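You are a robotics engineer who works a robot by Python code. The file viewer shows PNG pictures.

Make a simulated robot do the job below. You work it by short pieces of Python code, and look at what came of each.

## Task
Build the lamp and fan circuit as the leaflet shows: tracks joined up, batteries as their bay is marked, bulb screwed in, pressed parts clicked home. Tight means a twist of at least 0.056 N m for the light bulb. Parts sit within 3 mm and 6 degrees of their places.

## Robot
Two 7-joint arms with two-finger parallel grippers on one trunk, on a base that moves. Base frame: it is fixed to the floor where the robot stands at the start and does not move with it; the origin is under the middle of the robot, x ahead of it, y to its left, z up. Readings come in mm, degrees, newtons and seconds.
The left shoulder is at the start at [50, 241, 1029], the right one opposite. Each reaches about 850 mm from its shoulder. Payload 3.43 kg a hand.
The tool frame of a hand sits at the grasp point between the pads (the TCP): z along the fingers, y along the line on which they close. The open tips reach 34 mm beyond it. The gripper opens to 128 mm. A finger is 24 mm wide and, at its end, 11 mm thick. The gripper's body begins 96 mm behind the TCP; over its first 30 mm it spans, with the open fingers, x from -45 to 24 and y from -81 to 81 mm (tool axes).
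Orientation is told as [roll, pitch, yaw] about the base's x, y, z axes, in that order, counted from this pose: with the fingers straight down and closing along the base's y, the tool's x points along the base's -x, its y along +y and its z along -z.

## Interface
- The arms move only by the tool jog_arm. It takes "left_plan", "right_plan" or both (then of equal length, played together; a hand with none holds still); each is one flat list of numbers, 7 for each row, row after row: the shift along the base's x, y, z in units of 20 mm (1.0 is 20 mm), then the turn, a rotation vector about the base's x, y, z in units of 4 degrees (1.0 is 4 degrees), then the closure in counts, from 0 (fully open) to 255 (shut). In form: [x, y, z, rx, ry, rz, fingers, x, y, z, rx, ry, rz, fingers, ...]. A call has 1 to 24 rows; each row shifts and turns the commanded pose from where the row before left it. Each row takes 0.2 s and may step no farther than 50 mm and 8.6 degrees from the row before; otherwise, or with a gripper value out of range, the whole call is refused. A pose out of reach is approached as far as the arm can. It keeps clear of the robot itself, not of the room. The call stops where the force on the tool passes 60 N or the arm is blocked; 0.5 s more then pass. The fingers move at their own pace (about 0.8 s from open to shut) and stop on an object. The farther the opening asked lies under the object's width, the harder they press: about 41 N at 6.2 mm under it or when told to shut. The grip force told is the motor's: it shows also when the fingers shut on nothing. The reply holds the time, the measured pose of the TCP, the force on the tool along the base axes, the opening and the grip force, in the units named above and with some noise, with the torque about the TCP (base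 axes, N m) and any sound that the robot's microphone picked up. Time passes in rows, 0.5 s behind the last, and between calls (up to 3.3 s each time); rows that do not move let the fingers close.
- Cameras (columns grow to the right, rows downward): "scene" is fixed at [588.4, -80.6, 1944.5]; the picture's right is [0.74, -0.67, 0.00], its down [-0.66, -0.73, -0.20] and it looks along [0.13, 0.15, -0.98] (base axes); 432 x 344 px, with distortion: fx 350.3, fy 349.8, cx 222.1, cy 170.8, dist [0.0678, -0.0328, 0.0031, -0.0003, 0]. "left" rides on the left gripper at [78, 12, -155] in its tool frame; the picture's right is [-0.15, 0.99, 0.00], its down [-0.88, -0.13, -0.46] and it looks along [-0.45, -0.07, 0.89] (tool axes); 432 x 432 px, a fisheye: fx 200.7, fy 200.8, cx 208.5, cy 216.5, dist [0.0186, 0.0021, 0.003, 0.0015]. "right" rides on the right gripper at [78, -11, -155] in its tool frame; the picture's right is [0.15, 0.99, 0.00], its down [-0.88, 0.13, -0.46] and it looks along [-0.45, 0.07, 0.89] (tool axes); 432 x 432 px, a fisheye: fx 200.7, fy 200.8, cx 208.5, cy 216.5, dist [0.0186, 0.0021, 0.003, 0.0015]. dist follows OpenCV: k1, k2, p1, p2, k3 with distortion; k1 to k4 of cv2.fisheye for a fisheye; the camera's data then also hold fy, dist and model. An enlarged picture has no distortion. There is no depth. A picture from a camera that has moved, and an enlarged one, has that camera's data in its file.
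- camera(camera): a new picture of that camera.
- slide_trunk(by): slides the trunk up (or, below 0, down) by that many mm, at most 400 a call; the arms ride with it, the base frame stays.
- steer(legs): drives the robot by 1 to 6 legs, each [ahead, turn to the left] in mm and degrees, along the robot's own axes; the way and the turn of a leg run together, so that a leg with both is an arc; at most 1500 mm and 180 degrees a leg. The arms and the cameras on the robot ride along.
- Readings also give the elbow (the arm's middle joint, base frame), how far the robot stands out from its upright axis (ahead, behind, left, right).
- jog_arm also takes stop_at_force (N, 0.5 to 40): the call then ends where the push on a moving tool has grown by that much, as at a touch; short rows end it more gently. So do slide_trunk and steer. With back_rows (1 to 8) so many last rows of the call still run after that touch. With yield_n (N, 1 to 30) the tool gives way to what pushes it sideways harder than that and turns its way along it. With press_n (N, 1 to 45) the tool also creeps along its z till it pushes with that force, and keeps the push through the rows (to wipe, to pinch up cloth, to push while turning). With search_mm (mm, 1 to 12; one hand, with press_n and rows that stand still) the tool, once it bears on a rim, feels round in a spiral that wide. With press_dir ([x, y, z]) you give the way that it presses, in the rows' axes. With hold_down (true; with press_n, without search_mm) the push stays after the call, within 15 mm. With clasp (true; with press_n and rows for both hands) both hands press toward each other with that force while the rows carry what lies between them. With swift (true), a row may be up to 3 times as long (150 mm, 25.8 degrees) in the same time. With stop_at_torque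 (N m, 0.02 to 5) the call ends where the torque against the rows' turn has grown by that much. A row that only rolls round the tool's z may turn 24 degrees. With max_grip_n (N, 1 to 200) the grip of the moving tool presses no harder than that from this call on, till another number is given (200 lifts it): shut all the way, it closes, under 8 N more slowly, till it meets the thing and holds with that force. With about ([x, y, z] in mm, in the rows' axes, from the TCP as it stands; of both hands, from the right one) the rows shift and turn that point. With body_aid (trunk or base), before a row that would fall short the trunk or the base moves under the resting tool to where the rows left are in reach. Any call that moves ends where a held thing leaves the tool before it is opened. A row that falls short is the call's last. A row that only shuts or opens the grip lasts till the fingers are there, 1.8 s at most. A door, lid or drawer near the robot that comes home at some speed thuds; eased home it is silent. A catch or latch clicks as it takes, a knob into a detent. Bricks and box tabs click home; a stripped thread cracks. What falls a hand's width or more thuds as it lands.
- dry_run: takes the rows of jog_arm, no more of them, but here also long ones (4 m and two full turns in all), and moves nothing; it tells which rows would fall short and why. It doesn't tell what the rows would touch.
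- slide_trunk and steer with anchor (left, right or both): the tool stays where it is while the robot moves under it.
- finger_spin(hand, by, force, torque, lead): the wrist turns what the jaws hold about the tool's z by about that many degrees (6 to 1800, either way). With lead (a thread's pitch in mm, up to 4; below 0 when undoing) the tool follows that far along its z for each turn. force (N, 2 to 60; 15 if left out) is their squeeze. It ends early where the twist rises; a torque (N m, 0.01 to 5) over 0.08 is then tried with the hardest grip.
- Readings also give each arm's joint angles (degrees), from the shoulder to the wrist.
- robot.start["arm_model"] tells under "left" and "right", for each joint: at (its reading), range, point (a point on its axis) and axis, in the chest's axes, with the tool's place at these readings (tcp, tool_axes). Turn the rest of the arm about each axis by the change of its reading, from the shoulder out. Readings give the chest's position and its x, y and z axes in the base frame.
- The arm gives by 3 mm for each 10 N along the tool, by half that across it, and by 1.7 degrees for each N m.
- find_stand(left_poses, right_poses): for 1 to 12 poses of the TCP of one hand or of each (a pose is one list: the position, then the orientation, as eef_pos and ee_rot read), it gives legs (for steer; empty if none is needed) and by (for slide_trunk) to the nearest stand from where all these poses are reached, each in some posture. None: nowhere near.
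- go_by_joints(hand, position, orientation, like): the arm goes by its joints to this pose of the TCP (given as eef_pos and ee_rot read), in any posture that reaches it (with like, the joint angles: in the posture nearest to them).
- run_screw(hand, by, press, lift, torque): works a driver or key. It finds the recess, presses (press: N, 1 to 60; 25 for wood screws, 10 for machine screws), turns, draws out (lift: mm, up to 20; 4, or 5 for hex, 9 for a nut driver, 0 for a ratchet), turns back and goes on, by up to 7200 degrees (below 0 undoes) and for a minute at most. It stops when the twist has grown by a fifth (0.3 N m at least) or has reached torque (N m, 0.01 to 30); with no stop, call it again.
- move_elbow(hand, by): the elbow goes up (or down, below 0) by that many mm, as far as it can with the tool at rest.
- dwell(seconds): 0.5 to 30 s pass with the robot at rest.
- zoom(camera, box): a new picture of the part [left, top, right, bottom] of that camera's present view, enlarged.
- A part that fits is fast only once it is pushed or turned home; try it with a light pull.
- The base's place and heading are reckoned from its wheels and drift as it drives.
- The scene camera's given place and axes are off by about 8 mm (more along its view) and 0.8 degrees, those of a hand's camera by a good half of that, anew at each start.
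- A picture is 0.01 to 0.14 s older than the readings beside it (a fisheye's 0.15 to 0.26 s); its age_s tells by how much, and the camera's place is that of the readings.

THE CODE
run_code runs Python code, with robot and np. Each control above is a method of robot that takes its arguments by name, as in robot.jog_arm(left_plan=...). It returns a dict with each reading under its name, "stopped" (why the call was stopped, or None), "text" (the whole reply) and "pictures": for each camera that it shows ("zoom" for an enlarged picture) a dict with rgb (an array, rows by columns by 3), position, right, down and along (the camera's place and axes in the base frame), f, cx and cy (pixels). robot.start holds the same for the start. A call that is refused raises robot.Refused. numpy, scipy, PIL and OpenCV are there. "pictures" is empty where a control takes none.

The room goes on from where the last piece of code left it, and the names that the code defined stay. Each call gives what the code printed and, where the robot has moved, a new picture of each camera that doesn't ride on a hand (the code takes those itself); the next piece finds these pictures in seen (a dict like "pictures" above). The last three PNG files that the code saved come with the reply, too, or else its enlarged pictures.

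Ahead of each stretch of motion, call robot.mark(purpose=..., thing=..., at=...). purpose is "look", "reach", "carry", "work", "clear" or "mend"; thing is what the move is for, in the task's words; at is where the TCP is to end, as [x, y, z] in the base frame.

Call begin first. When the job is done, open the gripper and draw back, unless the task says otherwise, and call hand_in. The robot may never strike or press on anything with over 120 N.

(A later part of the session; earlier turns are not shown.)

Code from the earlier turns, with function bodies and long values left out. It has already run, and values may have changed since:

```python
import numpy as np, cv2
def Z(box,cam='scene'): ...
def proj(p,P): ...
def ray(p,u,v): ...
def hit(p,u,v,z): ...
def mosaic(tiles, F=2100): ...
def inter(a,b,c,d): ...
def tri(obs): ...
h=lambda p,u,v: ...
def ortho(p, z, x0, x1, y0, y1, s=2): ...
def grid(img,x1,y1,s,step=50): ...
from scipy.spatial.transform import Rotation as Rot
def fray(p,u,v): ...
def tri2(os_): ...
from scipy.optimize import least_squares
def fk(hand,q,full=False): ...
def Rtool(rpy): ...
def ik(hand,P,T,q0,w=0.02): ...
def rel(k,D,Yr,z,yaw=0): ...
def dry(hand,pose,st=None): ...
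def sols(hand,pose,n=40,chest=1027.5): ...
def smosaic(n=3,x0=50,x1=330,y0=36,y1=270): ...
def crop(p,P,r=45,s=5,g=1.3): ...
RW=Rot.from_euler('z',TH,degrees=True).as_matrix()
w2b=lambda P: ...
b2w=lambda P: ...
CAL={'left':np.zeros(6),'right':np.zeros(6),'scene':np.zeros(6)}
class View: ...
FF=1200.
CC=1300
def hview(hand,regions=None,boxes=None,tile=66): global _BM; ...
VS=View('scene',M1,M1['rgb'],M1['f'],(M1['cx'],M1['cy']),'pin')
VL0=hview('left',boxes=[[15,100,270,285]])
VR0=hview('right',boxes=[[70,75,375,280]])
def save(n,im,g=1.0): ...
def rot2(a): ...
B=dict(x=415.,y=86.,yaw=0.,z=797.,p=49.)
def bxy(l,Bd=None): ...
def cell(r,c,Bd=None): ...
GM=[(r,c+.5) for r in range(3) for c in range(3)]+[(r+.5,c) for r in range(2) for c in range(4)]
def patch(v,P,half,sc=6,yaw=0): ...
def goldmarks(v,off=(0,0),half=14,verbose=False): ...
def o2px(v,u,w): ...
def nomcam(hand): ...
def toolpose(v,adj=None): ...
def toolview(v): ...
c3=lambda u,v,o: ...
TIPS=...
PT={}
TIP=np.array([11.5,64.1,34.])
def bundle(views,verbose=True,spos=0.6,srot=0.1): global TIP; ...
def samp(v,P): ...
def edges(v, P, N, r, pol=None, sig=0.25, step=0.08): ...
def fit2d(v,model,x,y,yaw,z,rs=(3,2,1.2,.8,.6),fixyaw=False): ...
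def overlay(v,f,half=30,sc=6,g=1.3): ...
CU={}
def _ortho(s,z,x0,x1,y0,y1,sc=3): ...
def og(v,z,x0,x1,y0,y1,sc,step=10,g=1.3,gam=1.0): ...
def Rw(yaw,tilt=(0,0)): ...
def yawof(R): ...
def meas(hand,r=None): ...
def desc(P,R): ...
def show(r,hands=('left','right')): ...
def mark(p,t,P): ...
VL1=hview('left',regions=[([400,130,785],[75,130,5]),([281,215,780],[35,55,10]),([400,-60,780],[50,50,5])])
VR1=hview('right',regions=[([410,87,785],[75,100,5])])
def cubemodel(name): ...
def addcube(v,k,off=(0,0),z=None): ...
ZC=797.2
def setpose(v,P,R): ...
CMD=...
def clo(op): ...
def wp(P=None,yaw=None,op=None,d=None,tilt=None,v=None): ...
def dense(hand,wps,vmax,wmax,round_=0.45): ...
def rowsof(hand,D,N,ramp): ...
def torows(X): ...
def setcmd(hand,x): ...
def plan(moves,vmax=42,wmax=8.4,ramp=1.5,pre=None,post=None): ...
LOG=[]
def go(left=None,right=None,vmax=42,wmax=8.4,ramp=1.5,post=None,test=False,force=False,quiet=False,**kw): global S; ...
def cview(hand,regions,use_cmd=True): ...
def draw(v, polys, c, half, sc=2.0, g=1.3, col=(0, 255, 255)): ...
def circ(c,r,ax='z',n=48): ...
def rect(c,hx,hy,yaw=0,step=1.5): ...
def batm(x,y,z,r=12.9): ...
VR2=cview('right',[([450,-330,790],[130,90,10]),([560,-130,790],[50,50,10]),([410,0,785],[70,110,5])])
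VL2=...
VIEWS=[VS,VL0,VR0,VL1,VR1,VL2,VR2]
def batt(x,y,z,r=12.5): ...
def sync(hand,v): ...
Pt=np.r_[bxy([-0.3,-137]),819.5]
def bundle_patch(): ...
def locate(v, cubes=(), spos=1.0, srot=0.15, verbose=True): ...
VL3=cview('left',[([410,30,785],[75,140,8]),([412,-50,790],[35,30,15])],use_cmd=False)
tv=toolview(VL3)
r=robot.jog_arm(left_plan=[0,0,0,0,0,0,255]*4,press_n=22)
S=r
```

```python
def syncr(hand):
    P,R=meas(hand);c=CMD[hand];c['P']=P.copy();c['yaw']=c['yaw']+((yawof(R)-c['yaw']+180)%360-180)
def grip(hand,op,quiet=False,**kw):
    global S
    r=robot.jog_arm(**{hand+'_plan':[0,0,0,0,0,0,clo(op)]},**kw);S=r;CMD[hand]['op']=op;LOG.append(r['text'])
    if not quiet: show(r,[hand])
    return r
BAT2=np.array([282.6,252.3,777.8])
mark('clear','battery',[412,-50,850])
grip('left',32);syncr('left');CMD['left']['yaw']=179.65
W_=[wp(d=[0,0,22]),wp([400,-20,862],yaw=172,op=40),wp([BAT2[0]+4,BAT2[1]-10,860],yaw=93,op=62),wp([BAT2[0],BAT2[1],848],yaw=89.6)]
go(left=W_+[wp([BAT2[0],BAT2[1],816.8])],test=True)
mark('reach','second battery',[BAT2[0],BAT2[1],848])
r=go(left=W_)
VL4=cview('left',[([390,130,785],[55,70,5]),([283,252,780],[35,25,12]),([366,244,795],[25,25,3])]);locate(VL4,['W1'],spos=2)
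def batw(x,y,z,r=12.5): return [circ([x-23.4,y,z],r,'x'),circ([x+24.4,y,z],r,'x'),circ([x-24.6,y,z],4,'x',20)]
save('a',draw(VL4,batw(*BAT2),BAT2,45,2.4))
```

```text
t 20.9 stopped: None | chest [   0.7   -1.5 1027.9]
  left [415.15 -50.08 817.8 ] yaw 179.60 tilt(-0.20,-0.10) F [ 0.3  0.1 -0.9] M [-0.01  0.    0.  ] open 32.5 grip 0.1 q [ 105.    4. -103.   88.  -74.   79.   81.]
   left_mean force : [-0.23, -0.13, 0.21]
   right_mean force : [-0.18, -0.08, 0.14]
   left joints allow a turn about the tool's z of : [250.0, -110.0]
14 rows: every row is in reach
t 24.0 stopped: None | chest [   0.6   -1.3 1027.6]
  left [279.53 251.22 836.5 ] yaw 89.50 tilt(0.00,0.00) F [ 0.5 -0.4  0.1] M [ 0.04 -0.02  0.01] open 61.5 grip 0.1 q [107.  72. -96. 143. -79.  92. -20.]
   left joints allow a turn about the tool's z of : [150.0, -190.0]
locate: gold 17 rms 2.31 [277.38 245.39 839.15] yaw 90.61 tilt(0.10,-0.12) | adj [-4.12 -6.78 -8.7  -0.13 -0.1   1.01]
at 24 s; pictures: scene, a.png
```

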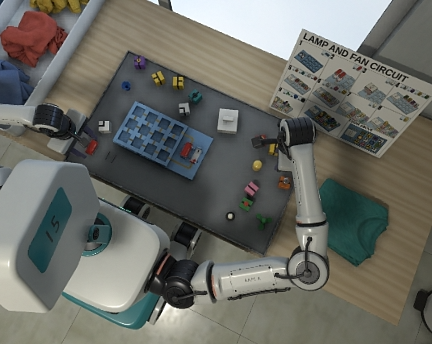

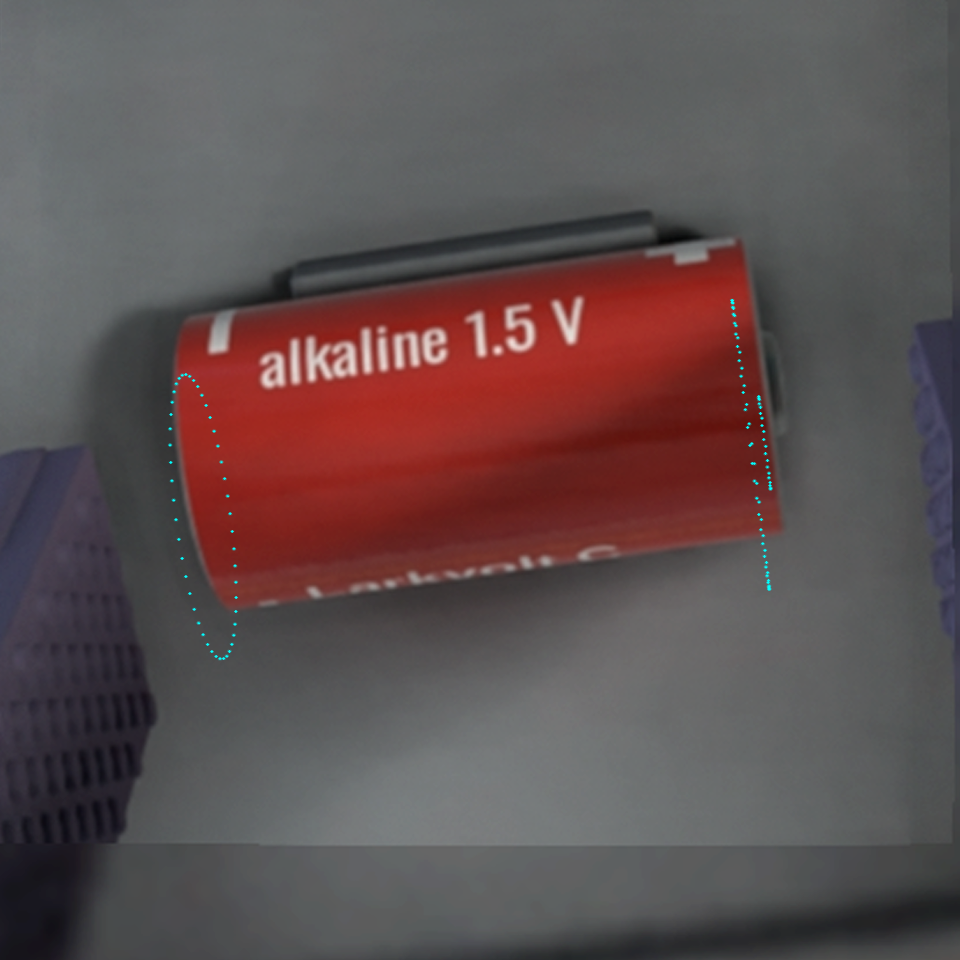

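```python
def sview(regions,n=1):
    tl=[]
    for c,hs in regions:
        pts=np.array([[i,j,k] for i in(-1,1) for j in(-1,1) for k in(-1,1)])*hs+np.array(c);f=VS.proj(pts)/6
        x0,y0=f.min(0)-3;x1,y1=f.max(0)+3
        nx=max(1,int(np.ceil((x1-x0-10)/62)));ny=max(1,int(np.ceil((y1-y0-10)/47)))
        for a_ in ([(x0+x1)/2] if nx==1 else np.linspace(x0+36,x1-36,nx)):
            for b_ in ([(y0+y1)/2] if ny==1 else np.linspace(y0+28,y1-28,ny)):
                for k in range(n): l=int(a_-36)+k;t=int(b_-28)+k;tl.append(Z([l,t,l+72,t+57]))
    M=mosaic(tl);v=View('scene',M,M['rgb'],M['f'],(M['cx'],M['cy']),'pin');v.pts={};v.gold={};return v
def boardfit(v,half=14):
    g=goldmarks(v,half=half);ids=list(g);Q=np.array([v.hit(g[i],B['z'])[:2] for i in ids])
    def f(x): Bd=dict(B,x=x[0],y=x[1],yaw=x[2]);return (np.array([cell(*GM[i],Bd) for i in ids])-Q).ravel()
    s=least_squares(f,[B['x'],B['y'],B['yaw']],loss='soft_l1',f_scale=.2);return s.x.round(2),len(ids),round(float(np.sqrt((s.fun**2).mean())),2)
VSn=sview([([412,40,785],[90,160,5])])
print(boardfit(VS),boardfit(VSn,20))
save('a',og(VSn,790,320,505,-125,205,4.5))
print(LOG[-2]);print(LOG[-1])
```

```text
(array([412.77,  86.96,  -0.31]), 17, 0.03) (array([411.31,  90.17,  -1.24]), 17, 0.04)
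time_s: 20.9
left_eef_pos: [719.1, 228.2, 817.8]
left_ee_rot: [0.1, -0.2, -158.1]
left_force: [0.2, 0.2, -0.9]
left_mean force: [-0.23, -0.13, 0.21]
left_moment: [-0.01, 0.0, 0.0]
left_opening: 32.5
left_finger_force: 0.1
left_joint angles: [105.2, 3.7, -102.8, 88.5, -74.0, 78.9, 81.3]
left_elbow: [555.7, 470.9, 1106.0]
right_eef_pos: [878.9, -18.4, 963.6]
right_ee_rot: [-0.3, 0.0, -47.3]
right_force: [0.5, -0.5, 0.5]
right_mean force: [-0.18, -0.08, 0.14]
right_moment: [-0.01, 0.0, 0.01]
right_opening: 40.0
right_finger_force: 0.1
right_joint angles: [123.4, 54.5, -106.0, 89.0, -71.2, 102.2, -76.8]
right_elbow: [699.7, -249.5, 1132.4]
left joints allow a turn about the tool's z of: [250.0, -110.0]
trunk travel left (down, up): [-201.0, 201.0]
robot x, y, heading: [314.5, 118.1, 22.0]
stands out: [539.0, 280.0, 300.0, 550.0]
chest position: [317.2, 115.9, 1027.9]
chest axes: [[0.9265, 0.3763, -0.0001], [-0.3763, 0.9265, 0.0002], [0.0002, -0.0002, 1.0]]
time_s: 24.0
left_eef_pos: [479.3, 455.5, 836.5]
left_ee_rot: [0.0, 0.0, 111.8]
left_force: [0.6, -0.2, 0.1]
left_moment: [0.04, 0.0, 0.01]
left_opening: 61.5
left_finger_force: 0.1
left_joint angles: [107.2, 72.3, -96.4, 143.0, -78.8, 91.9, -19.6]
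left_elbow: [263.4, 667.1, 1059.2]
right_eef_pos: [878.8, -18.3, 963.6]
right_ee_rot: [-0.2, 0.0, -47.4]
right_force: [0.2, 0.5, 0.2]
right_moment: [0.02, -0.02, 0.0]
right_opening: 40.0
right_finger_force: 0.0
right_joint angles: [123.4, 54.5, -106.0, 88.9, -71.1, 102.2, -76.8]
right_elbow: [699.7, -249.5, 1132.4]
left joints allow a turn about the tool's z of: [150.0, -190.0]
trunk travel left (down, up): [-200.0, 201.0]
robot x, y, heading: [314.5, 118.1, 22.0]
stands out: [539.0, 280.0, 588.0, 549.0]
chest position: [317.1, 116.0, 1027.6]
chest axes: [[0.9265, 0.3763, 0.0], [-0.3763, 0.9265, 0.0], [0.0, 0.0, 1.0]]
at 24 s; pictures: a.png
```

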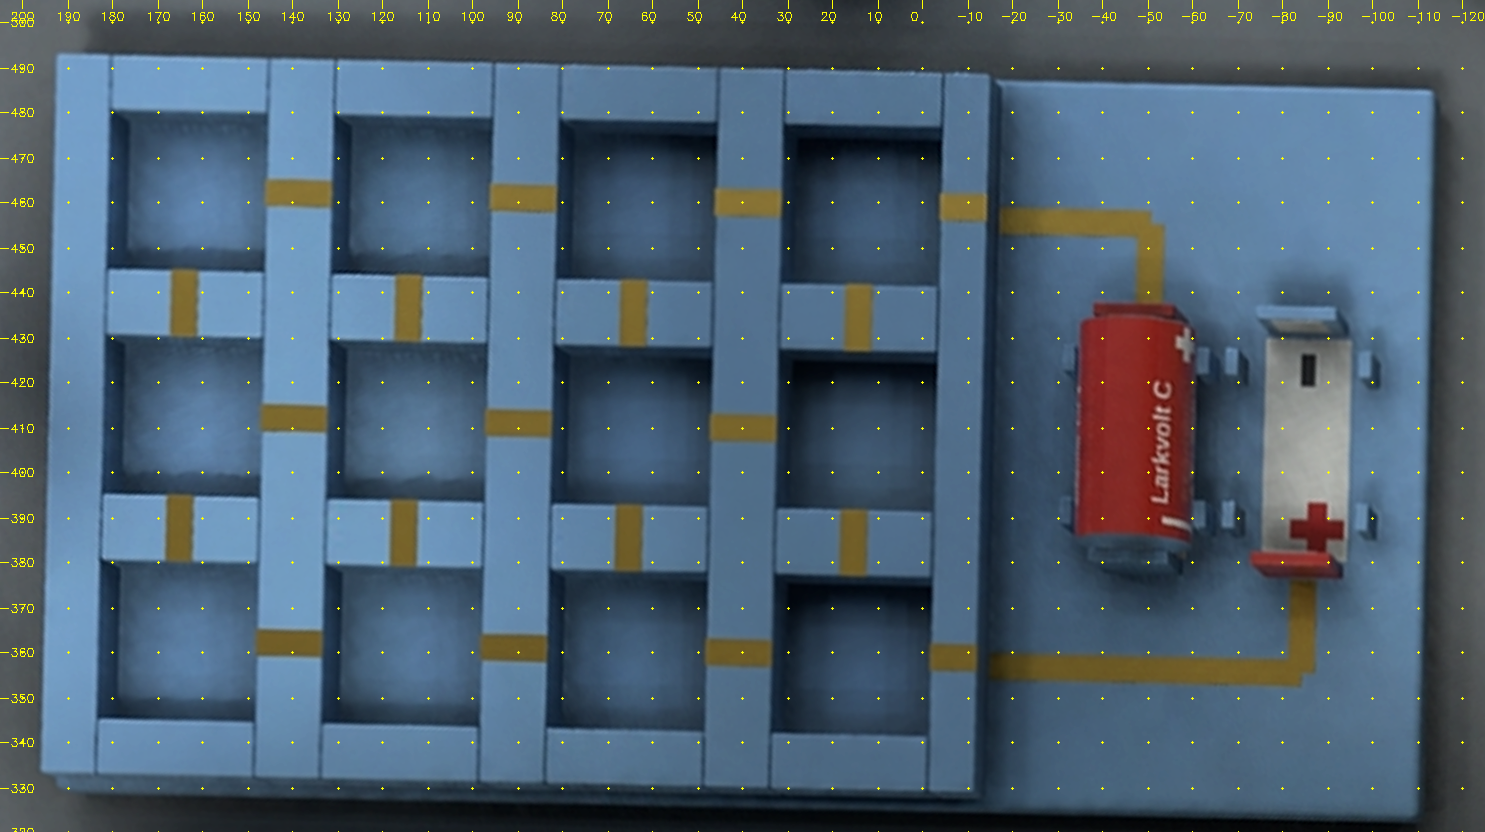

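```python
for v in VIEWS: v.ep=0
BE=[np.array([B['x'],B['y'],B['yaw']])]
def newboard(x,y,yaw):
    B.update(x=float(x),y=float(y),yaw=float(yaw));BE.append(np.array([x,y,yaw],float))
newboard(411.31,90.17,-1.28)
ZC=B['z']+9.75
def refreshCU():
    for k in CU:
        if CU[k].get('moved'): continue
        p=VS.hit(VS.pts[k+'c'][0],ZC);CU[k].update(x=p[0],y=p[1],z=ZC)
        f=addcube(VS,k);CU[k]['yaw']=f['yaw']
refreshCU()
VL4.o,VL4.R=View('left',VL4.p,None,FF,(CC,CC),'fish').o,View('left',VL4.p,None,FF,(CC,CC),'fish').R;VL4.wpose=1
locate(VL4,['W1']);VL4.ep=1;VSn.ep=1;VSn.gold=goldmarks(VSn)
save('a',draw(VL4,batw(*BAT2),BAT2,45,2.4))
print({k:np.round([c['x'],c['y'],c['yaw']],1).tolist() for k,c in CU.items()})
```

```text
locate: gold 17 rms 0.38 [278.44 250.88 838.87] yaw 89.68 tilt(0.14,-0.16) | adj [-2.64 -1.76  0.76 -0.17 -0.26  0.02]
{'purple': [631.0, 248.4, 27.4], 'Y1': [604.7, 159.6, 52.9], 'Y2': [620.2, 89.7, 204.2], 'Y3': [541.5, -318.1, 193.4], 'teal': [598.4, 11.1, -16.9], 'W1': [365.8, 243.7, 27.7], 'W2': [539.6, 25.8, 122.4], 'W3': [577.0, -407.4, -172.8], 'red': [547.5, -263.0, 33.7], 'pink': [380.6, -302.7, 72.9], 'green': [326.1, -306.5, 85.8], 'orange': [447.4, -394.1, 103.5]}
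at 24 s; pictures: a.png
```

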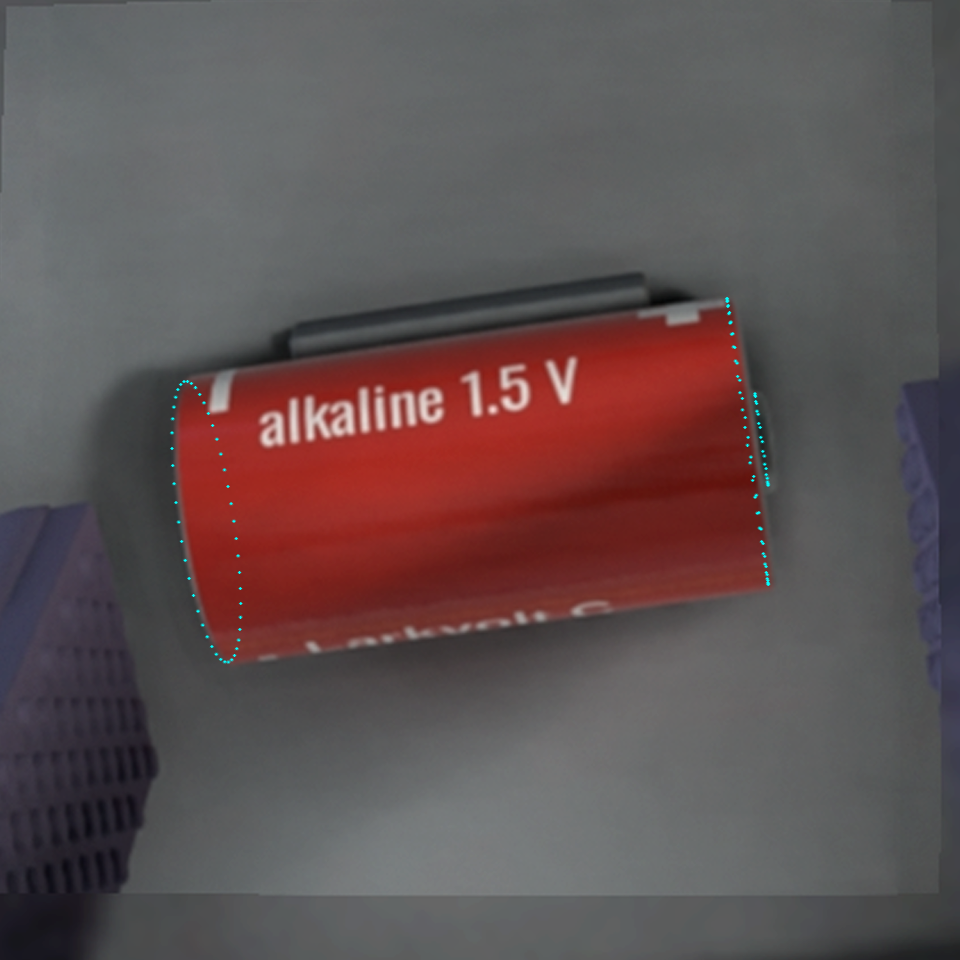

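```python
sync('left',VL4)
Pg=np.array([283.0,252.3,816.8]);mark('reach','second battery',Pg)
go(left=[wp([Pg[0],Pg[1],830],yaw=89.6),wp(Pg)],vmax=14,ramp=1)
r=grip('left',0)
assert 44<r['left_opening']<51
Ph=np.r_[bxy([0.5,-173]),853];mark('carry','second battery',Ph)
go(left=[wp(d=[0,0,25]),wp([305,215,874]),wp([Ph[0]-3,Ph[1]+8,876]),wp(Ph,yaw=90+B['yaw'])])
VL5=cview('left',[([410,30,785],[75,80,8]),([410,-83,815],[40,30,25])]);locate(VL5);VL5.ep=1
tv=toolview(VL5)
def batt2(x,y,z,r=12.5): return [circ([x,y+23.9,z],r,'y'),circ([x,y-23.9,z],r,'y')]
save('a',draw(tv,batt2(0,0,39),[0,0,35],55,2.4))
```

```text
t 24.9 stopped: None | chest [   0.6   -1.3 1027.6]
  left [283.13 254.72 816.5 ] yaw 89.60 tilt(-0.20,0.00) F [-0.1  0.6  0.6] M [-0.   -0.03  0.04] open 61.5 grip 0.0 q [104.  72. -98. 143. -84.  90. -20.]
   left joints allow a turn about the tool's z of : [150.0, -190.0]
t 26.1 stopped: None | chest [   0.6   -1.3 1027.6]
  left [283.65 254.93 816.7 ] yaw 89.60 tilt(-0.10,0.00) F [ 0.8  0.2 -0.1] M [-0.01 -0.02 -0.01] open 48.8 grip 40.7 q [104.  72. -98. 143. -84.  90. -20.]
   left_mean force : [0.07, -0.41, -0.28]
   right_mean force : [0.28, 0.13, 0.12]
   left joints allow a turn about the tool's z of : [150.0, -190.0]
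t 28.9 stopped: None | chest [   0.6   -1.3 1028.2]
  left [409.28 -82.04 851.7 ] yaw 88.80 tilt(0.00,0.00) F [-1.8  0.3 -0.2] M [ 0.01 -0.01 -0.02] open 48.8 grip 41.0 q [104.  -1. -95.  83. -76.  86.  -8.]
   left joints allow a turn about the tool's z of : [160.0, -190.0]
locate: gold 3 rms 0.63 [409.52 -81.49 853.44] yaw 88.64 tilt(0.08,0.05) | adj [ 1.24  1.19  0.35  0.05 -0.08 -0.08]
at 29 s; pictures: scene, a.png
```

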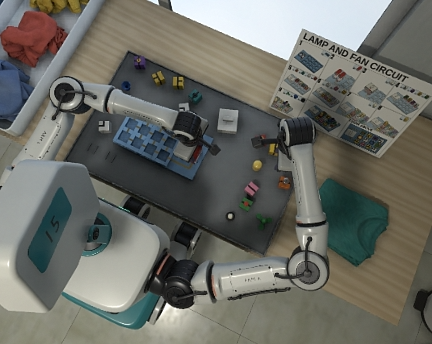

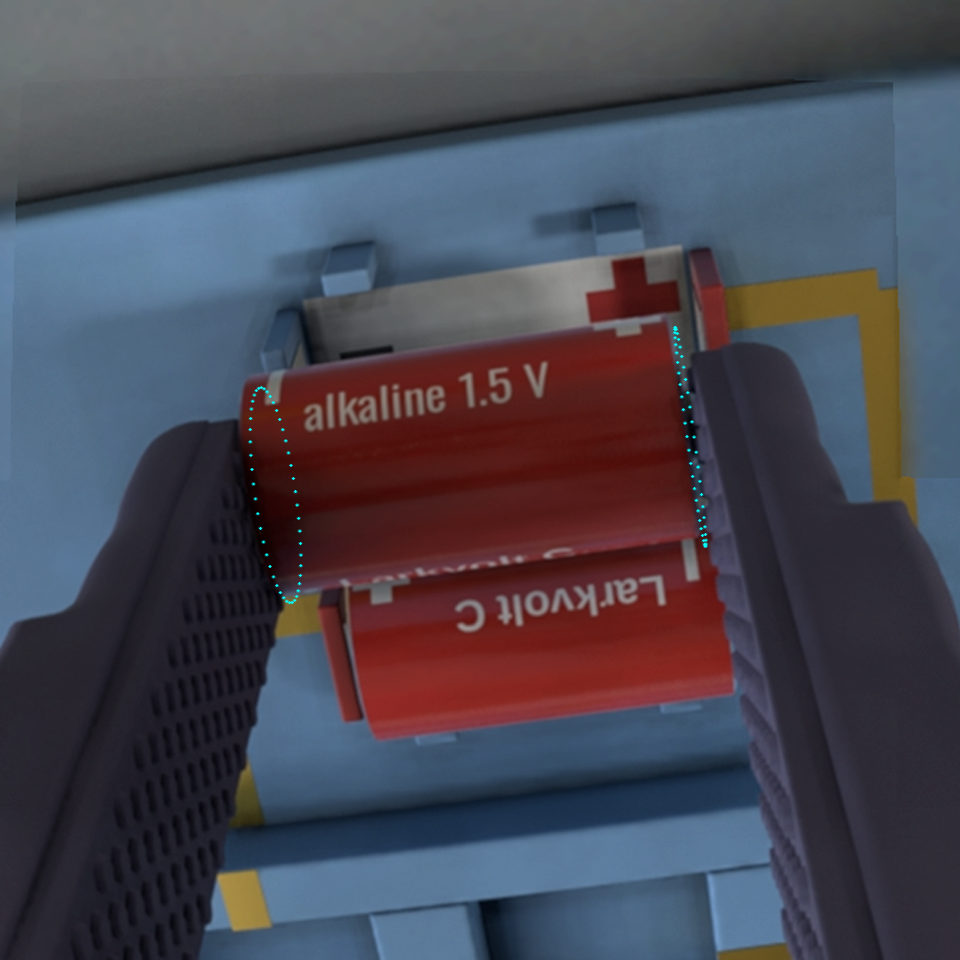

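```python
ZP=B['z']-12
def brect(l,hx,hy,z,step=1.0): return rect(np.r_[bxy(l),z],hx,hy,B['yaw'],step)
polys=[brect([s*27.3,-173],1.4,9,ZP+15) for s in(-1,1)]+[brect([0,-173],25,9.6,ZP),brect([-50,-140],3,30,ZP)]+[brect([s*16.7,-173-14.9],3,1.5,ZP+10) for s in (-1,1)]
save('a',draw(VL5,polys,np.r_[bxy([0,-173]),785],55,2.4))
save('b',draw(VL2,[p+np.r_[0,0,0] for p in []],[412,-85,785],40,1.5))
```

```text
at 29 s; pictures: a.png, b.png
```

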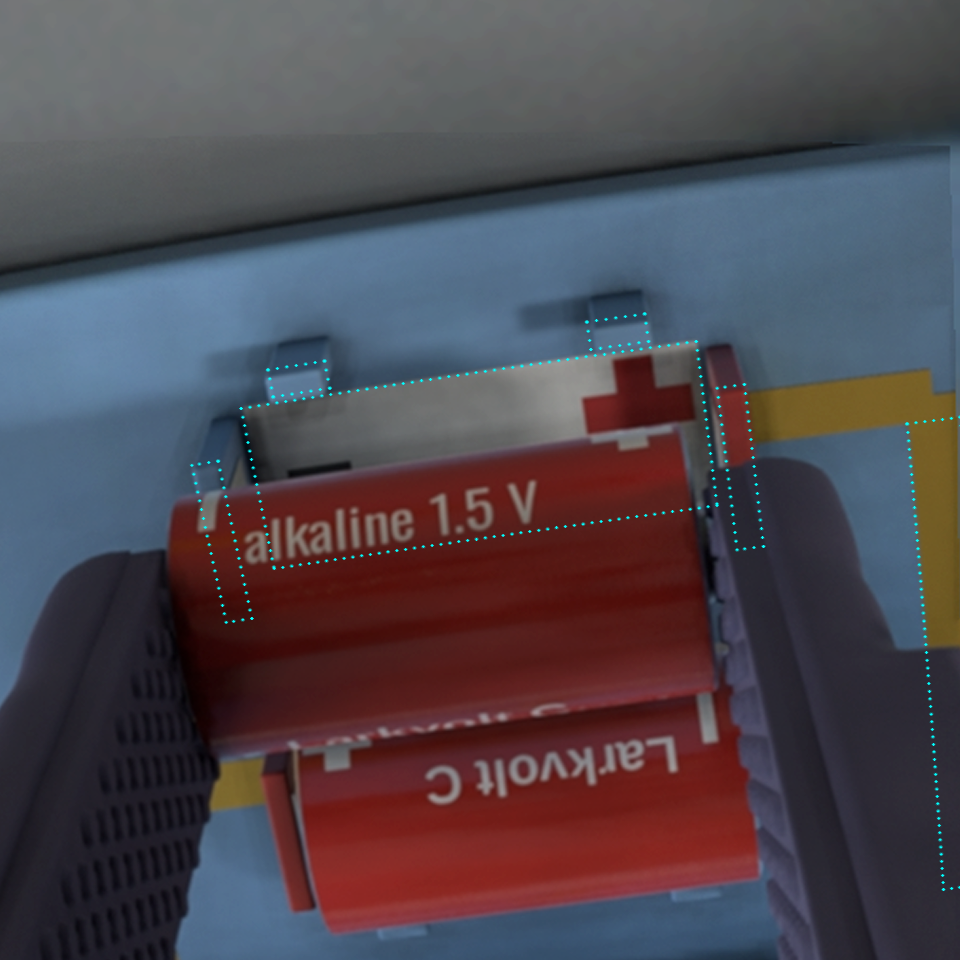

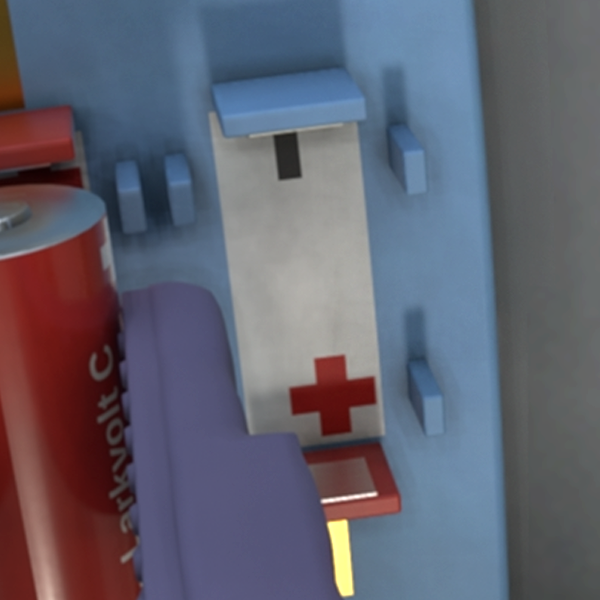

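```python
sync('left',VL5)
Pt=np.r_[bxy([0,-173])+[0,0.9],828.6];mark('carry','second battery',Pt)
r=go(left=[wp([Pt[0],Pt[1],847],yaw=90+B['yaw']),wp(Pt-[0,0,2.5])],vmax=5,ramp=0.5,stop_at_force=10)
VL6=cview('left',[([410,30,785],[75,80,8]),([410,-83,795],[40,30,20])],use_cmd=False);locate(VL6)
save('a',draw(VL6,batw(*bxy([0,-173]),789.6),np.r_[bxy([0,-173]),790],55,2.0))
VL2.pts.pop('x',None)
save('b',np.hstack([og(v,796,505,625,-185,-75,4.4) for v in (VS,VL2,VR2)]))
```

```text
t 31.2 stopped: stopped in row 7 (left hand): the force on the tool changed by as much as was asked; the commanded pose now lies on the row's line, as far along as the tool got | chest [   1.8   -1.5 1027.8]
  left [407.6  -81.13 828.3 ] yaw 88.80 tilt(0.00,0.00) F [ 0.4 -0.6  0. ] M [-0.    0.04  0.02] open 48.8 grip 40.5 q [103.  -1. -98.  84. -76.  83.  -8.]
   left joints allow a turn about the tool's z of : [160.0, -190.0]
   stopped in row 7 (left hand) : the force on the tool changed by as much as was asked; the commanded pose now lies on the row's line, as far along as the tool got
locate: gold 1 rms 0.10 [407.15 -80.64 828.13] yaw 88.83 tilt(0.01,-0.07) | adj [-0.64 -1.21 -1.27 -0.18  0.07  0.02]
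at 31 s; pictures: scene, a.png, b.png
```

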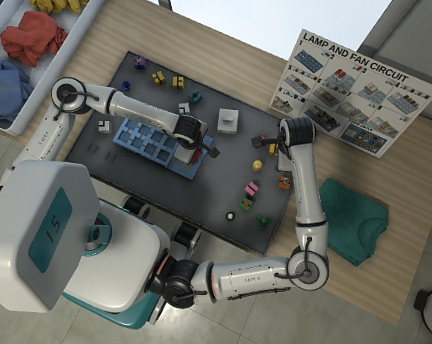

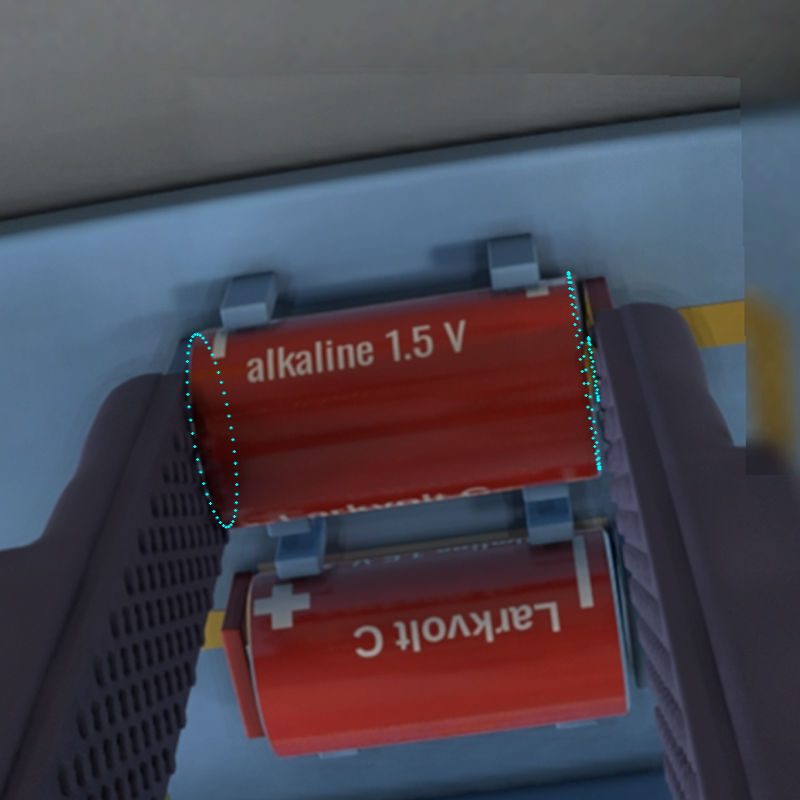

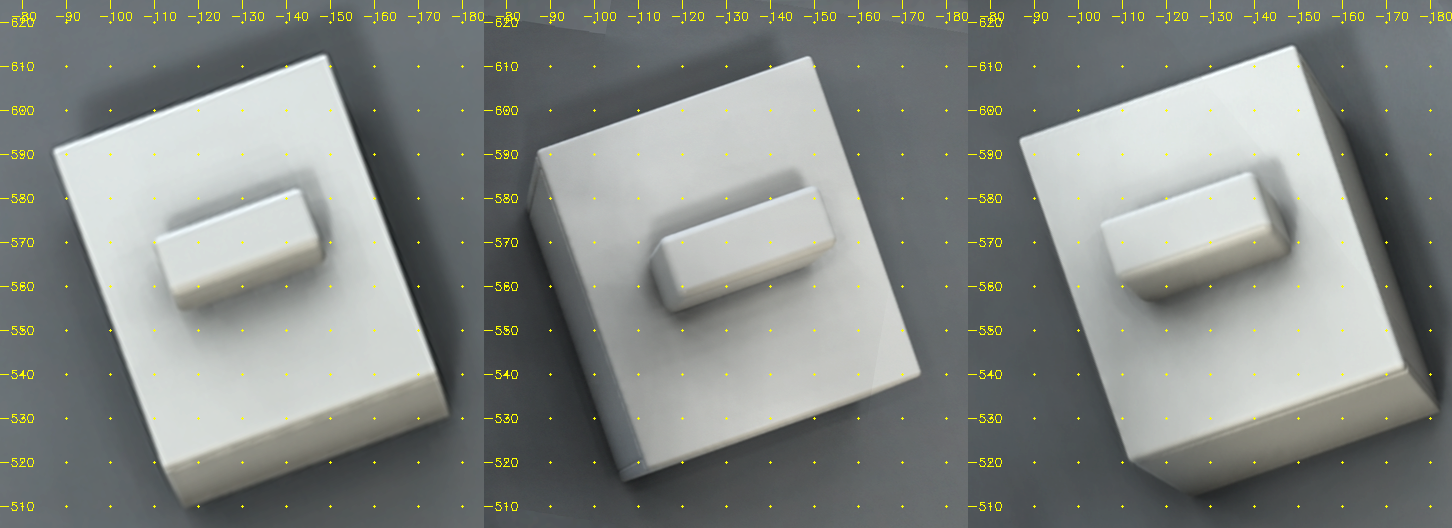

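```python
def bundle(views,verbose=True,spos=1.0,srot=0.1):
    global TIP,ZC
    names=[k for k in sorted({k for v in views for k in v.pts}) if sum(k in v.pts for v in views)>=2]
    for k in names:
        if k not in PT: PT[k]=tri2([v.ray(v.pts[k][0]) for v in views if k in v.pts])[0]
    hv=[v for v in views if v.cam!='scene'];eps=sorted({v.ep for v in views if v.gold});ne=len(eps)
    x0=np.r_[CAL['left'],CAL['right'],CAL['scene'],B['z'],ZC,TIP,np.concatenate([BE[e] for e in eps]),np.concatenate([v.adj for v in hv]),np.concatenate([PT[k] for k in names])]
    TV={v.cam:toolview(v) for v in hv};i0=23+3*ne;i1=i0+6*len(hv);GL_=np.array([[(r-1)*50.,(c-1.5)*50.] for r,c in GM]);isc=np.array([k.endswith('c') for k in names])
    def f(x,rep=False):
        cal={'left':x[:6],'right':x[6:12],'scene':x[12:18]};tip=x[20:23];be=dict(zip(eps,x[23:i0].reshape(-1,3)))
        adj=x[i0:i1].reshape(-1,6);PP=x[i1:].reshape(-1,3);pt=dict(zip(names,PP));res=[];j=0
        for v in views:
            a=np.zeros(6)
            if v.cam!='scene': a=adj[j];j+=1;w=getattr(v,'wpose',1);res.append(a/([spos/w]*3+[srot]*3))
            e1=e2=np.zeros((1,2))
            if v.gold:
                ids=list(v.gold);b=be[v.ep];G=np.c_[GL_[ids]@rot2(b[2]).T+b[:2],np.full(len(ids),x[18])];e1=v.proj(G,cal[v.cam],a)-np.array([v.gold[i] for i in ids]);res.append(e1.ravel()/0.4)
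            ks=[k for k in v.pts if k in pt]
            if ks: e2=v.proj(np.array([pt[k] for k in ks]),cal[v.cam],a)-np.array([v.pts[k][0] for k in ks]);res.append((e2/np.array([v.pts[k][1] for k in ks])[:,None]).ravel())
            if rep: print(v.cam,len(v.gold),'gold rms %.2f pts rms %.2f'%(np.sqrt((e1**2).mean()),np.sqrt((e2**2).mean())),a.round(2))
        for hd in TV:
            e=np.array([TV[hd].proj([s[0]*tip[0],s[1]*tip[1],tip[2]],cal[hd],np.zeros(6))-uv for s,uv in TIPS[hd]]);res.append((e/np.array([1,2.5,1,2.5])[:,None]).ravel())
            if rep: print(hd,'tips',e.round(1).tolist())
        res+= [x[:12]/np.tile([4,4,4,.35,.35,.35],2),x[12:18]/[20,20,20,1.5,1.5,1.5],(tip-[11.5,64.5,34])/[1,.4,.4],(PP[isc,2]-x[19])/0.2]
        return np.concatenate(res)
    s=least_squares(f,x0,loss='soft_l1',f_scale=2);x=s.x
    CAL['left'],CAL['right'],CAL['scene']=x[:6],x[6:12],x[12:18];B['z']=x[18];ZC=x[19];TIP=x[20:23];B['p']=50.
    for e,b in zip(eps,x[23:i0].reshape(-1,3)): BE[e]=b
    B.update(zip(['x','y','yaw'],BE[-1]))
    for v,a in zip(hv,x[i0:i1].reshape(-1,6)): v.adj=a
    PT.update(zip(names,x[i1:].reshape(-1,3)))
    if verbose:
        f(x,True);sd=np.sqrt(np.diag(np.linalg.inv(s.jac.T@s.jac)))
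        for k in CAL: print(k,CAL[k].round(2))
        print({k:round(float(v),2) for k,v in B.items()},'ZC %.2f'%ZC,'tip',TIP.round(2));print('sd',sd[:12].round(2),sd[18:20].round(2))
def rectmodel(hx,hy,step=1.5,m=2):
    P=[];N=[];typ=[]
    for sg in(-1,1):
        for s in np.arange(-hx+m,hx-m+.01,step): P.append([s,sg*hy]);N.append([0,sg]);typ.append(0)
        for s in np.arange(-hy+m,hy-m+.01,step): P.append([sg*hx,s]);N.append([sg,0]);typ.append(1)
    return np.array(P,float),np.array(N,float),np.zeros(len(P)),np.array(typ)
for v,off in ((VS,0),(VL2,0),(VR2,2.5),(VR0,0)):
    f=fit2d(v,rectmodel(38.7,32.5),565.4+off,-130.6,19.3,796);print(np.round([f['x'],f['y'],f['yaw']],2),f['dw'],f['inl'])
    v.pts['lid']=(v.proj([f['x'],f['y'],796]),1.0)
    for k in ['l1','l2','l3','l4']: v.pts.pop(k,None)
VIEWS=[VS,VL0,VR0,VL1,VR1,VL2,VR2,VSn,VL4]
bundle(VIEWS);refreshCU();print(PT['lid'])
for v in VIEWS:
    if v.cam!='scene': print(desc(*toolpose(v)))
```

```text
[ 565.82 -130.47   19.22] [ 0.55 -0.27] 1.0
[ 565.13 -130.84   19.24] [0.34 0.16] 0.97
[ 567.6  -130.26   18.98] [0.6  0.06] 1.0
[ 565.59 -130.57   19.24] [ 0.25 -0.21] 0.98
scene 17 gold rms 0.07 pts rms 0.26 [0. 0. 0. 0. 0. 0.]
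left 15 gold rms 0.21 pts rms 0.32 [-0.05 -0.35 -1.31 -0.07  0.1  -0.02]
right 16 gold rms 0.15 pts rms 0.29 [ 2.91  0.06  0.82  0.03 -0.04 -0.11]
left 8 gold rms 0.12 pts rms 0.14 [ 0.16  0.09  0.4   0.03 -0.07 -0.03]
right 16 gold rms 0.08 pts rms 0.00 [-0.1  -0.72  0.5   0.02 -0.01 -0.04]
left 17 gold rms 0.25 pts rms 0.33 [ 0.53  0.51 -0.13 -0.16  0.03 -0.01]
right 0 gold rms 0.00 pts rms 0.41 [-0.86  0.15 -0.58 -0.01  0.23  0.14]
scene 17 gold rms 0.06 pts rms 0.00 [0. 0. 0. 0. 0. 0.]
left 17 gold rms 0.14 pts rms 0.32 [-1.86 -1.73  0.76 -0.11 -0.14  0.04]
left tips [[0.3, 0.0], [0.2, -0.8], [-0.2, 0.3], [0.4, 0.9]]
right tips [[0.2, 0.1], [-0.4, -0.2], [0.4, -0.2], [-0.1, 0.9]]
left [ 5.14 -3.29 -7.58  0.21 -0.11  0.21]
right [-2.08 -3.94 -1.39  0.22  0.02 -0.22]
scene [ 1.56  1.07 -1.43  0.35  0.21  0.75]
{'x': 411.45, 'y': 90.01, 'yaw': -1.32, 'z': 789.84, 'p': 50.0} ZC 799.78 tip [11.61 64.81 34.03]
sd [0.31 0.35 0.91 0.07 0.08 0.07 0.39 0.43 0.92 0.1  0.1  0.07] [0.94 0.96]
[ 564.88520877 -130.94662821  797.81102549]
[ 306.9  212.8 1091.1] yaw -0.29 tilt(-0.00,-0.07)
[ 365.27  -83.78 1065.09] yaw -0.38 tilt(0.04,0.05)
[283.35 182.73 885.49] yaw -0.53 tilt(0.07,0.03)
[ 364.91  -83.82 1066.  ] yaw -0.39 tilt(0.00,-0.01)
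[413.12 -49.55 841.88] yaw 179.54 tilt(-0.03,-0.16)
[ 468.68 -339.77  964.28] yaw -69.86 tilt(-0.23,-0.01)
[278.88 251.06 838.93] yaw 89.71 tilt(0.02,-0.10)
at 31 s; pictures: none, as the robot has not moved
```

```python
def go(left=None,right=None,vmax=42,wmax=8.4,ramp=1.5,pre=None,post=None,test=False,force=False,quiet=False,**kw):
    global S
    moves={k:v for k,v in (('left',left),('right',right)) if v is not None}
    old={hd:CMD[hd]['op'] for hd in moves}
    for hd,o in (pre or {}).items(): CMD[hd]['op']=o
    Xs=plan(moves,vmax,wmax,ramp,post=post)
    for hd in moves: CMD[hd]['op']=old[hd]
    if pre: Xs={hd:np.r_[X[:1],X] for hd,X in Xs.items()}
    N=len(next(iter(Xs.values())))-1
    nch=int(np.ceil(N/24));cuts=[0]+[N-24*(nch-1-i) for i in range(nch)]
    if test or not force:
        idx=np.unique(np.round(np.linspace(0,N,min(N,24)+1)).astype(int))
        t=robot.dry_run(**{hd+'_plan':[float(x) for row in torows(X[idx]) for x in row] for hd,X in Xs.items()})['text']
        if test: print(N,'rows:',t);return Xs
        if 'every row is in reach' not in t: raise RuntimeError(t)
    for a,b in zip(cuts[:-1],cuts[1:]):
        r=robot.jog_arm(**{hd+'_plan':[float(x) for row in torows(X[a:b+1]) for x in row] for hd,X in Xs.items()},**kw);S=r;LOG.append(r['text'])
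        for hd,X in Xs.items(): setcmd(hd,X[b])
        if r['stopped']:
            for hd in Xs:
                if len(Xs)==1 or hd in r['stopped']: CMD[hd]['P'][2]=meas(hd,r)[0][2] if len(Xs)==1 else CMD[hd]['P'][2]
            break
    if not quiet or r['stopped']: show(r,list(moves))
    return r
def show(r,hands=('left','right')):
    print('t',r['time_s'],'stopped:',r['stopped'])
    for hd in hands:
        print(' ',hd,desc(*meas(hd,r)),'F',(np.array(r.get(hd+'_mean force',r[hd+'_force']))@RW).round(1),'M',(np.array(r[hd+'_moment'])@RW).round(2),'open',r[hd+'_opening'],'grip',r[hd+'_finger_force'],'q',np.round(r[hd+'_joint angles']))
    known=set(robot.start.keys())
    for k in r:
        if k not in known and 'joints allow' not in k and 'mean force' not in k and not k.startswith('stopped'): print('  ',k,':',r[k])
    for l in r['text'].split('\n'):
        if l.split(':')[0] not in r: print('  >>',l)
CMD['left']['P']=np.array([407.45,-81.7,828.3])
LID=PT['lid'].copy();LIDYAW=19.2
c=CU['Y2'];PL=np.array([c['x'],c['y'],852]);PR=np.array([LID[0],LID[1],864])
Lw=[wp(d=[0,0,26],v=16),wp([450,-40,875],yaw=80),wp([PL[0]-8,PL[1]-6,872],yaw=27,op=46),wp(PL,yaw=c['yaw']-180)]
Rw_=[wp([474,-332,962],v=4),wp([PR[0]-4,PR[1]-10,895],yaw=LIDYAW-90,op=32),wp(PR)]
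go(left=Lw,right=Rw_,pre={'left':57},test=True)
mark('reach','battery lid',PR)
r=go(left=Lw,right=Rw_,pre={'left':57})
VR3=cview('right',[([565,-131,800],[50,50,12]),([410,30,785],[75,130,8]),([540,26,799],[25,25,3])])
VL7=cview('left',[([600,100,799],[50,110,5]),([440,90,790],[45,80,3])])
save('a',cv2.resize(np.hstack([VL7.raw,VR3.raw]),None,fx=1.7,fy=1.7))
```

```text
13 rows: every row is in reach
t 34.9 stopped: None
  left [618.11  89.55 853.  ] yaw 24.30 tilt(0.17,-0.14) F [-0.5  0.   0.1] M [-0.   -0.03 -0.01] open 45.8 grip 0.1 q [  98.    4.  -95.   39.  -82.   93. -121.]
  right [ 563.98 -129.38  861.9 ] yaw -70.30 tilt(-0.34,-0.23) F [ 0.   0.5 -0.5] M [0.01 0.01 0.  ] open 32.1 grip 0.0 q [ 106.   19. -106.   67.  -72.   88.  -65.]
at 35 s; pictures: scene, a.png
```

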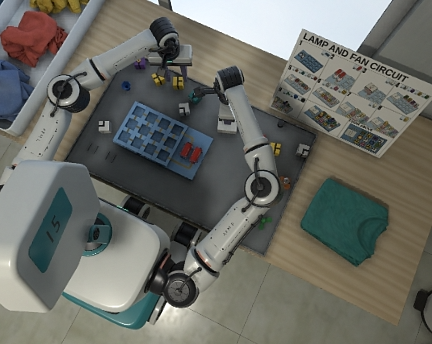

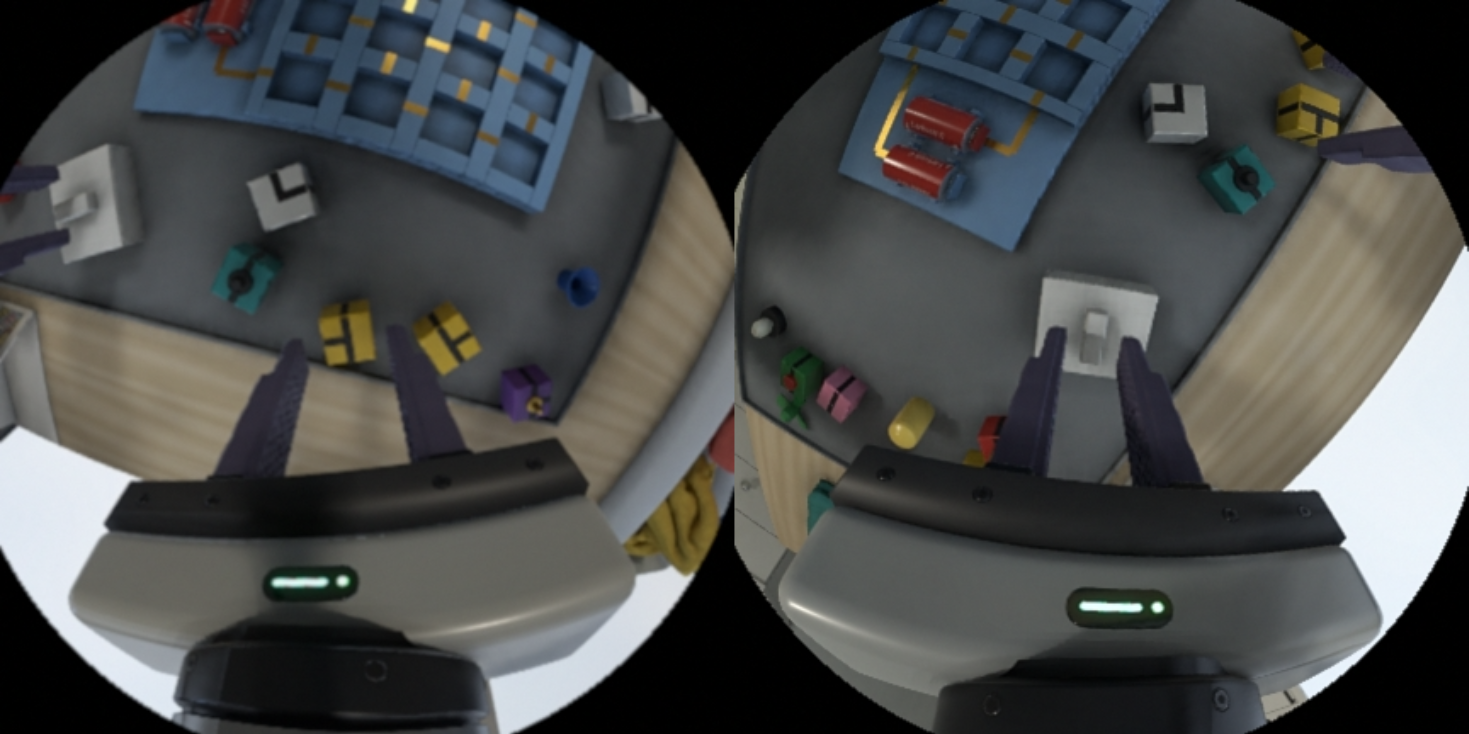

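```python
def useread(v,r=None):
    u=View(v.cam,v.p,None,FF,(CC,CC),'fish');P,R=toolpose(u)
    if r is not None:
        P2,R2=meas(v.cam,r);P=(P+P2)/2;R=Rot.from_matrix([R,R2]).mean().as_matrix()
    setpose(v,P,R);v.wpose=1.2
def cview(hand,regions):
    v=hview(hand,regions=regions);v.pts={};v.gold={};useread(v,S);v.read=toolpose(v);v.ep=len(BE)-1;return v
useread(VR2)
VR3=cview('right',[([565,-131,800],[50,50,12]),([410,30,785],[75,130,8]),([580,50,799],[60,60,3]),([350,-304,799],[50,25,3])])
useread(VL7,S);VL7.ep=1
for v,ks in ((VR3,['W2','teal','Y2','pink']),(VL7,['W2','teal','Y2','Y1','purple'])):
    v.gold=goldmarks(v);print(list(v.gold))
    for k in ks: f=addcube(v,k);print(k,np.round([f['x']-CU[k]['x'],f['y']-CU[k]['y'],f['yaw']-CU[k]['yaw']],2),f['inl'])
VIEWS+= [VR3,VL7]
bundle(VIEWS);refreshCU();LID=PT['lid'].copy();print(LID)
for v in VIEWS:
    if v.cam!='scene': print(desc(*toolpose(v)))
save('a',draw(VR3,[rect(LID,39,32.5,LIDYAW),rect(LID+[0,0,11],7,17.5,LIDYAW)],LID,55,2))
```

```text
[0, 3, 6, 9, 13]
W2 [-0.47  0.99  0.11] 0.84
teal [-0.42  1.    0.07] 0.73
Y2 [-0.67  1.11  0.13] 0.79
pink [0.03 0.22 0.24] 0.86
[1, 2, 3, 4, 5, 6, 7, 8, 11, 12, 13, 14, 15, 16]
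W2 [1.04 1.09 0.69] 0.69
teal [1.16 1.07 0.18] 0.96
Y2 [0.89 1.22 0.19] 0.94
Y1 [0.62 1.49 0.25] 0.88
purple [0.13 1.61 0.11] 0.65
scene 17 gold rms 0.08 pts rms 0.28 [0. 0. 0. 0. 0. 0.]
left 15 gold rms 0.21 pts rms 0.32 [-0.08 -0.18 -1.25 -0.08  0.12  0.02]
right 16 gold rms 0.14 pts rms 0.29 [ 2.94  0.26  0.62 -0.01 -0.01 -0.03]
left 8 gold rms 0.12 pts rms 0.13 [-0.04  0.32  0.44  0.03 -0.06  0.01]
right 16 gold rms 0.07 pts rms 0.00 [-0.23 -0.57  0.2  -0.01  0.    0.02]
left 17 gold rms 0.25 pts rms 0.18 [ 0.42  0.71 -0.26 -0.13  0.05  0.  ]
right 0 gold rms 0.00 pts rms 0.13 [-0.01  0.18  0.26  0.01 -0.   -0.01]
scene 17 gold rms 0.06 pts rms 0.00 [0. 0. 0. 0. 0. 0.]
left 17 gold rms 0.15 pts rms 0.35 [-2.12 -1.5   0.69 -0.1  -0.16  0.06]
right 5 gold rms 0.24 pts rms 0.15 [-0.07 -0.4  -0.42 -0.04 -0.05 -0.04]
left 14 gold rms 0.74 pts rms 0.17 [-0.67 -0.74 -0.48  0.02  0.07 -0.15]
left tips [[0.2, 0.3], [0.2, -0.4], [-0.1, 0.2], [0.5, 0.9]]
right tips [[0.0, 0.4], [-0.4, 0.1], [0.2, -0.9], [-0.2, 0.3]]
left [ 5.09 -3.27 -7.41  0.23 -0.1   0.24]
right [-2.22 -3.96 -1.32  0.21  0.06 -0.14]
scene [ 2.39  0.51 -0.91  0.33  0.16  0.74]
{'x': 411.24, 'y': 90.32, 'yaw': -1.32, 'z': 789.6, 'p': 50.0} ZC 799.41 tip [11.6  64.77 34.03]
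sd [0.27 0.33 0.85 0.06 0.06 0.07 0.31 0.36 0.87 0.08 0.07 0.07] [0.88 0.89]
[ 564.60117628 -130.63241188  797.45620125]
[ 306.81  213.01 1091.13] yaw -0.25 tilt(-0.03,-0.07)
[ 365.21  -83.59 1064.85] yaw -0.30 tilt(0.02,0.01)
[283.11 183.   885.51] yaw -0.49 tilt(0.06,0.03)
[ 364.74  -83.67 1065.69] yaw -0.33 tilt(-0.01,-0.04)
[412.97 -49.29 841.78] yaw 179.56 tilt(-0.05,-0.13)
[ 468.41 -338.91  963.75] yaw -69.71 tilt(-0.20,-0.18)
[278.65 251.33 838.87] yaw 89.72 tilt(0.04,-0.09)
[ 564.13 -130.72  861.62] yaw -70.29 tilt(-0.18,-0.32)
[618.82  88.81 852.75] yaw 24.13 tilt(0.15,-0.11)
at 35 s; pictures: a.png
```

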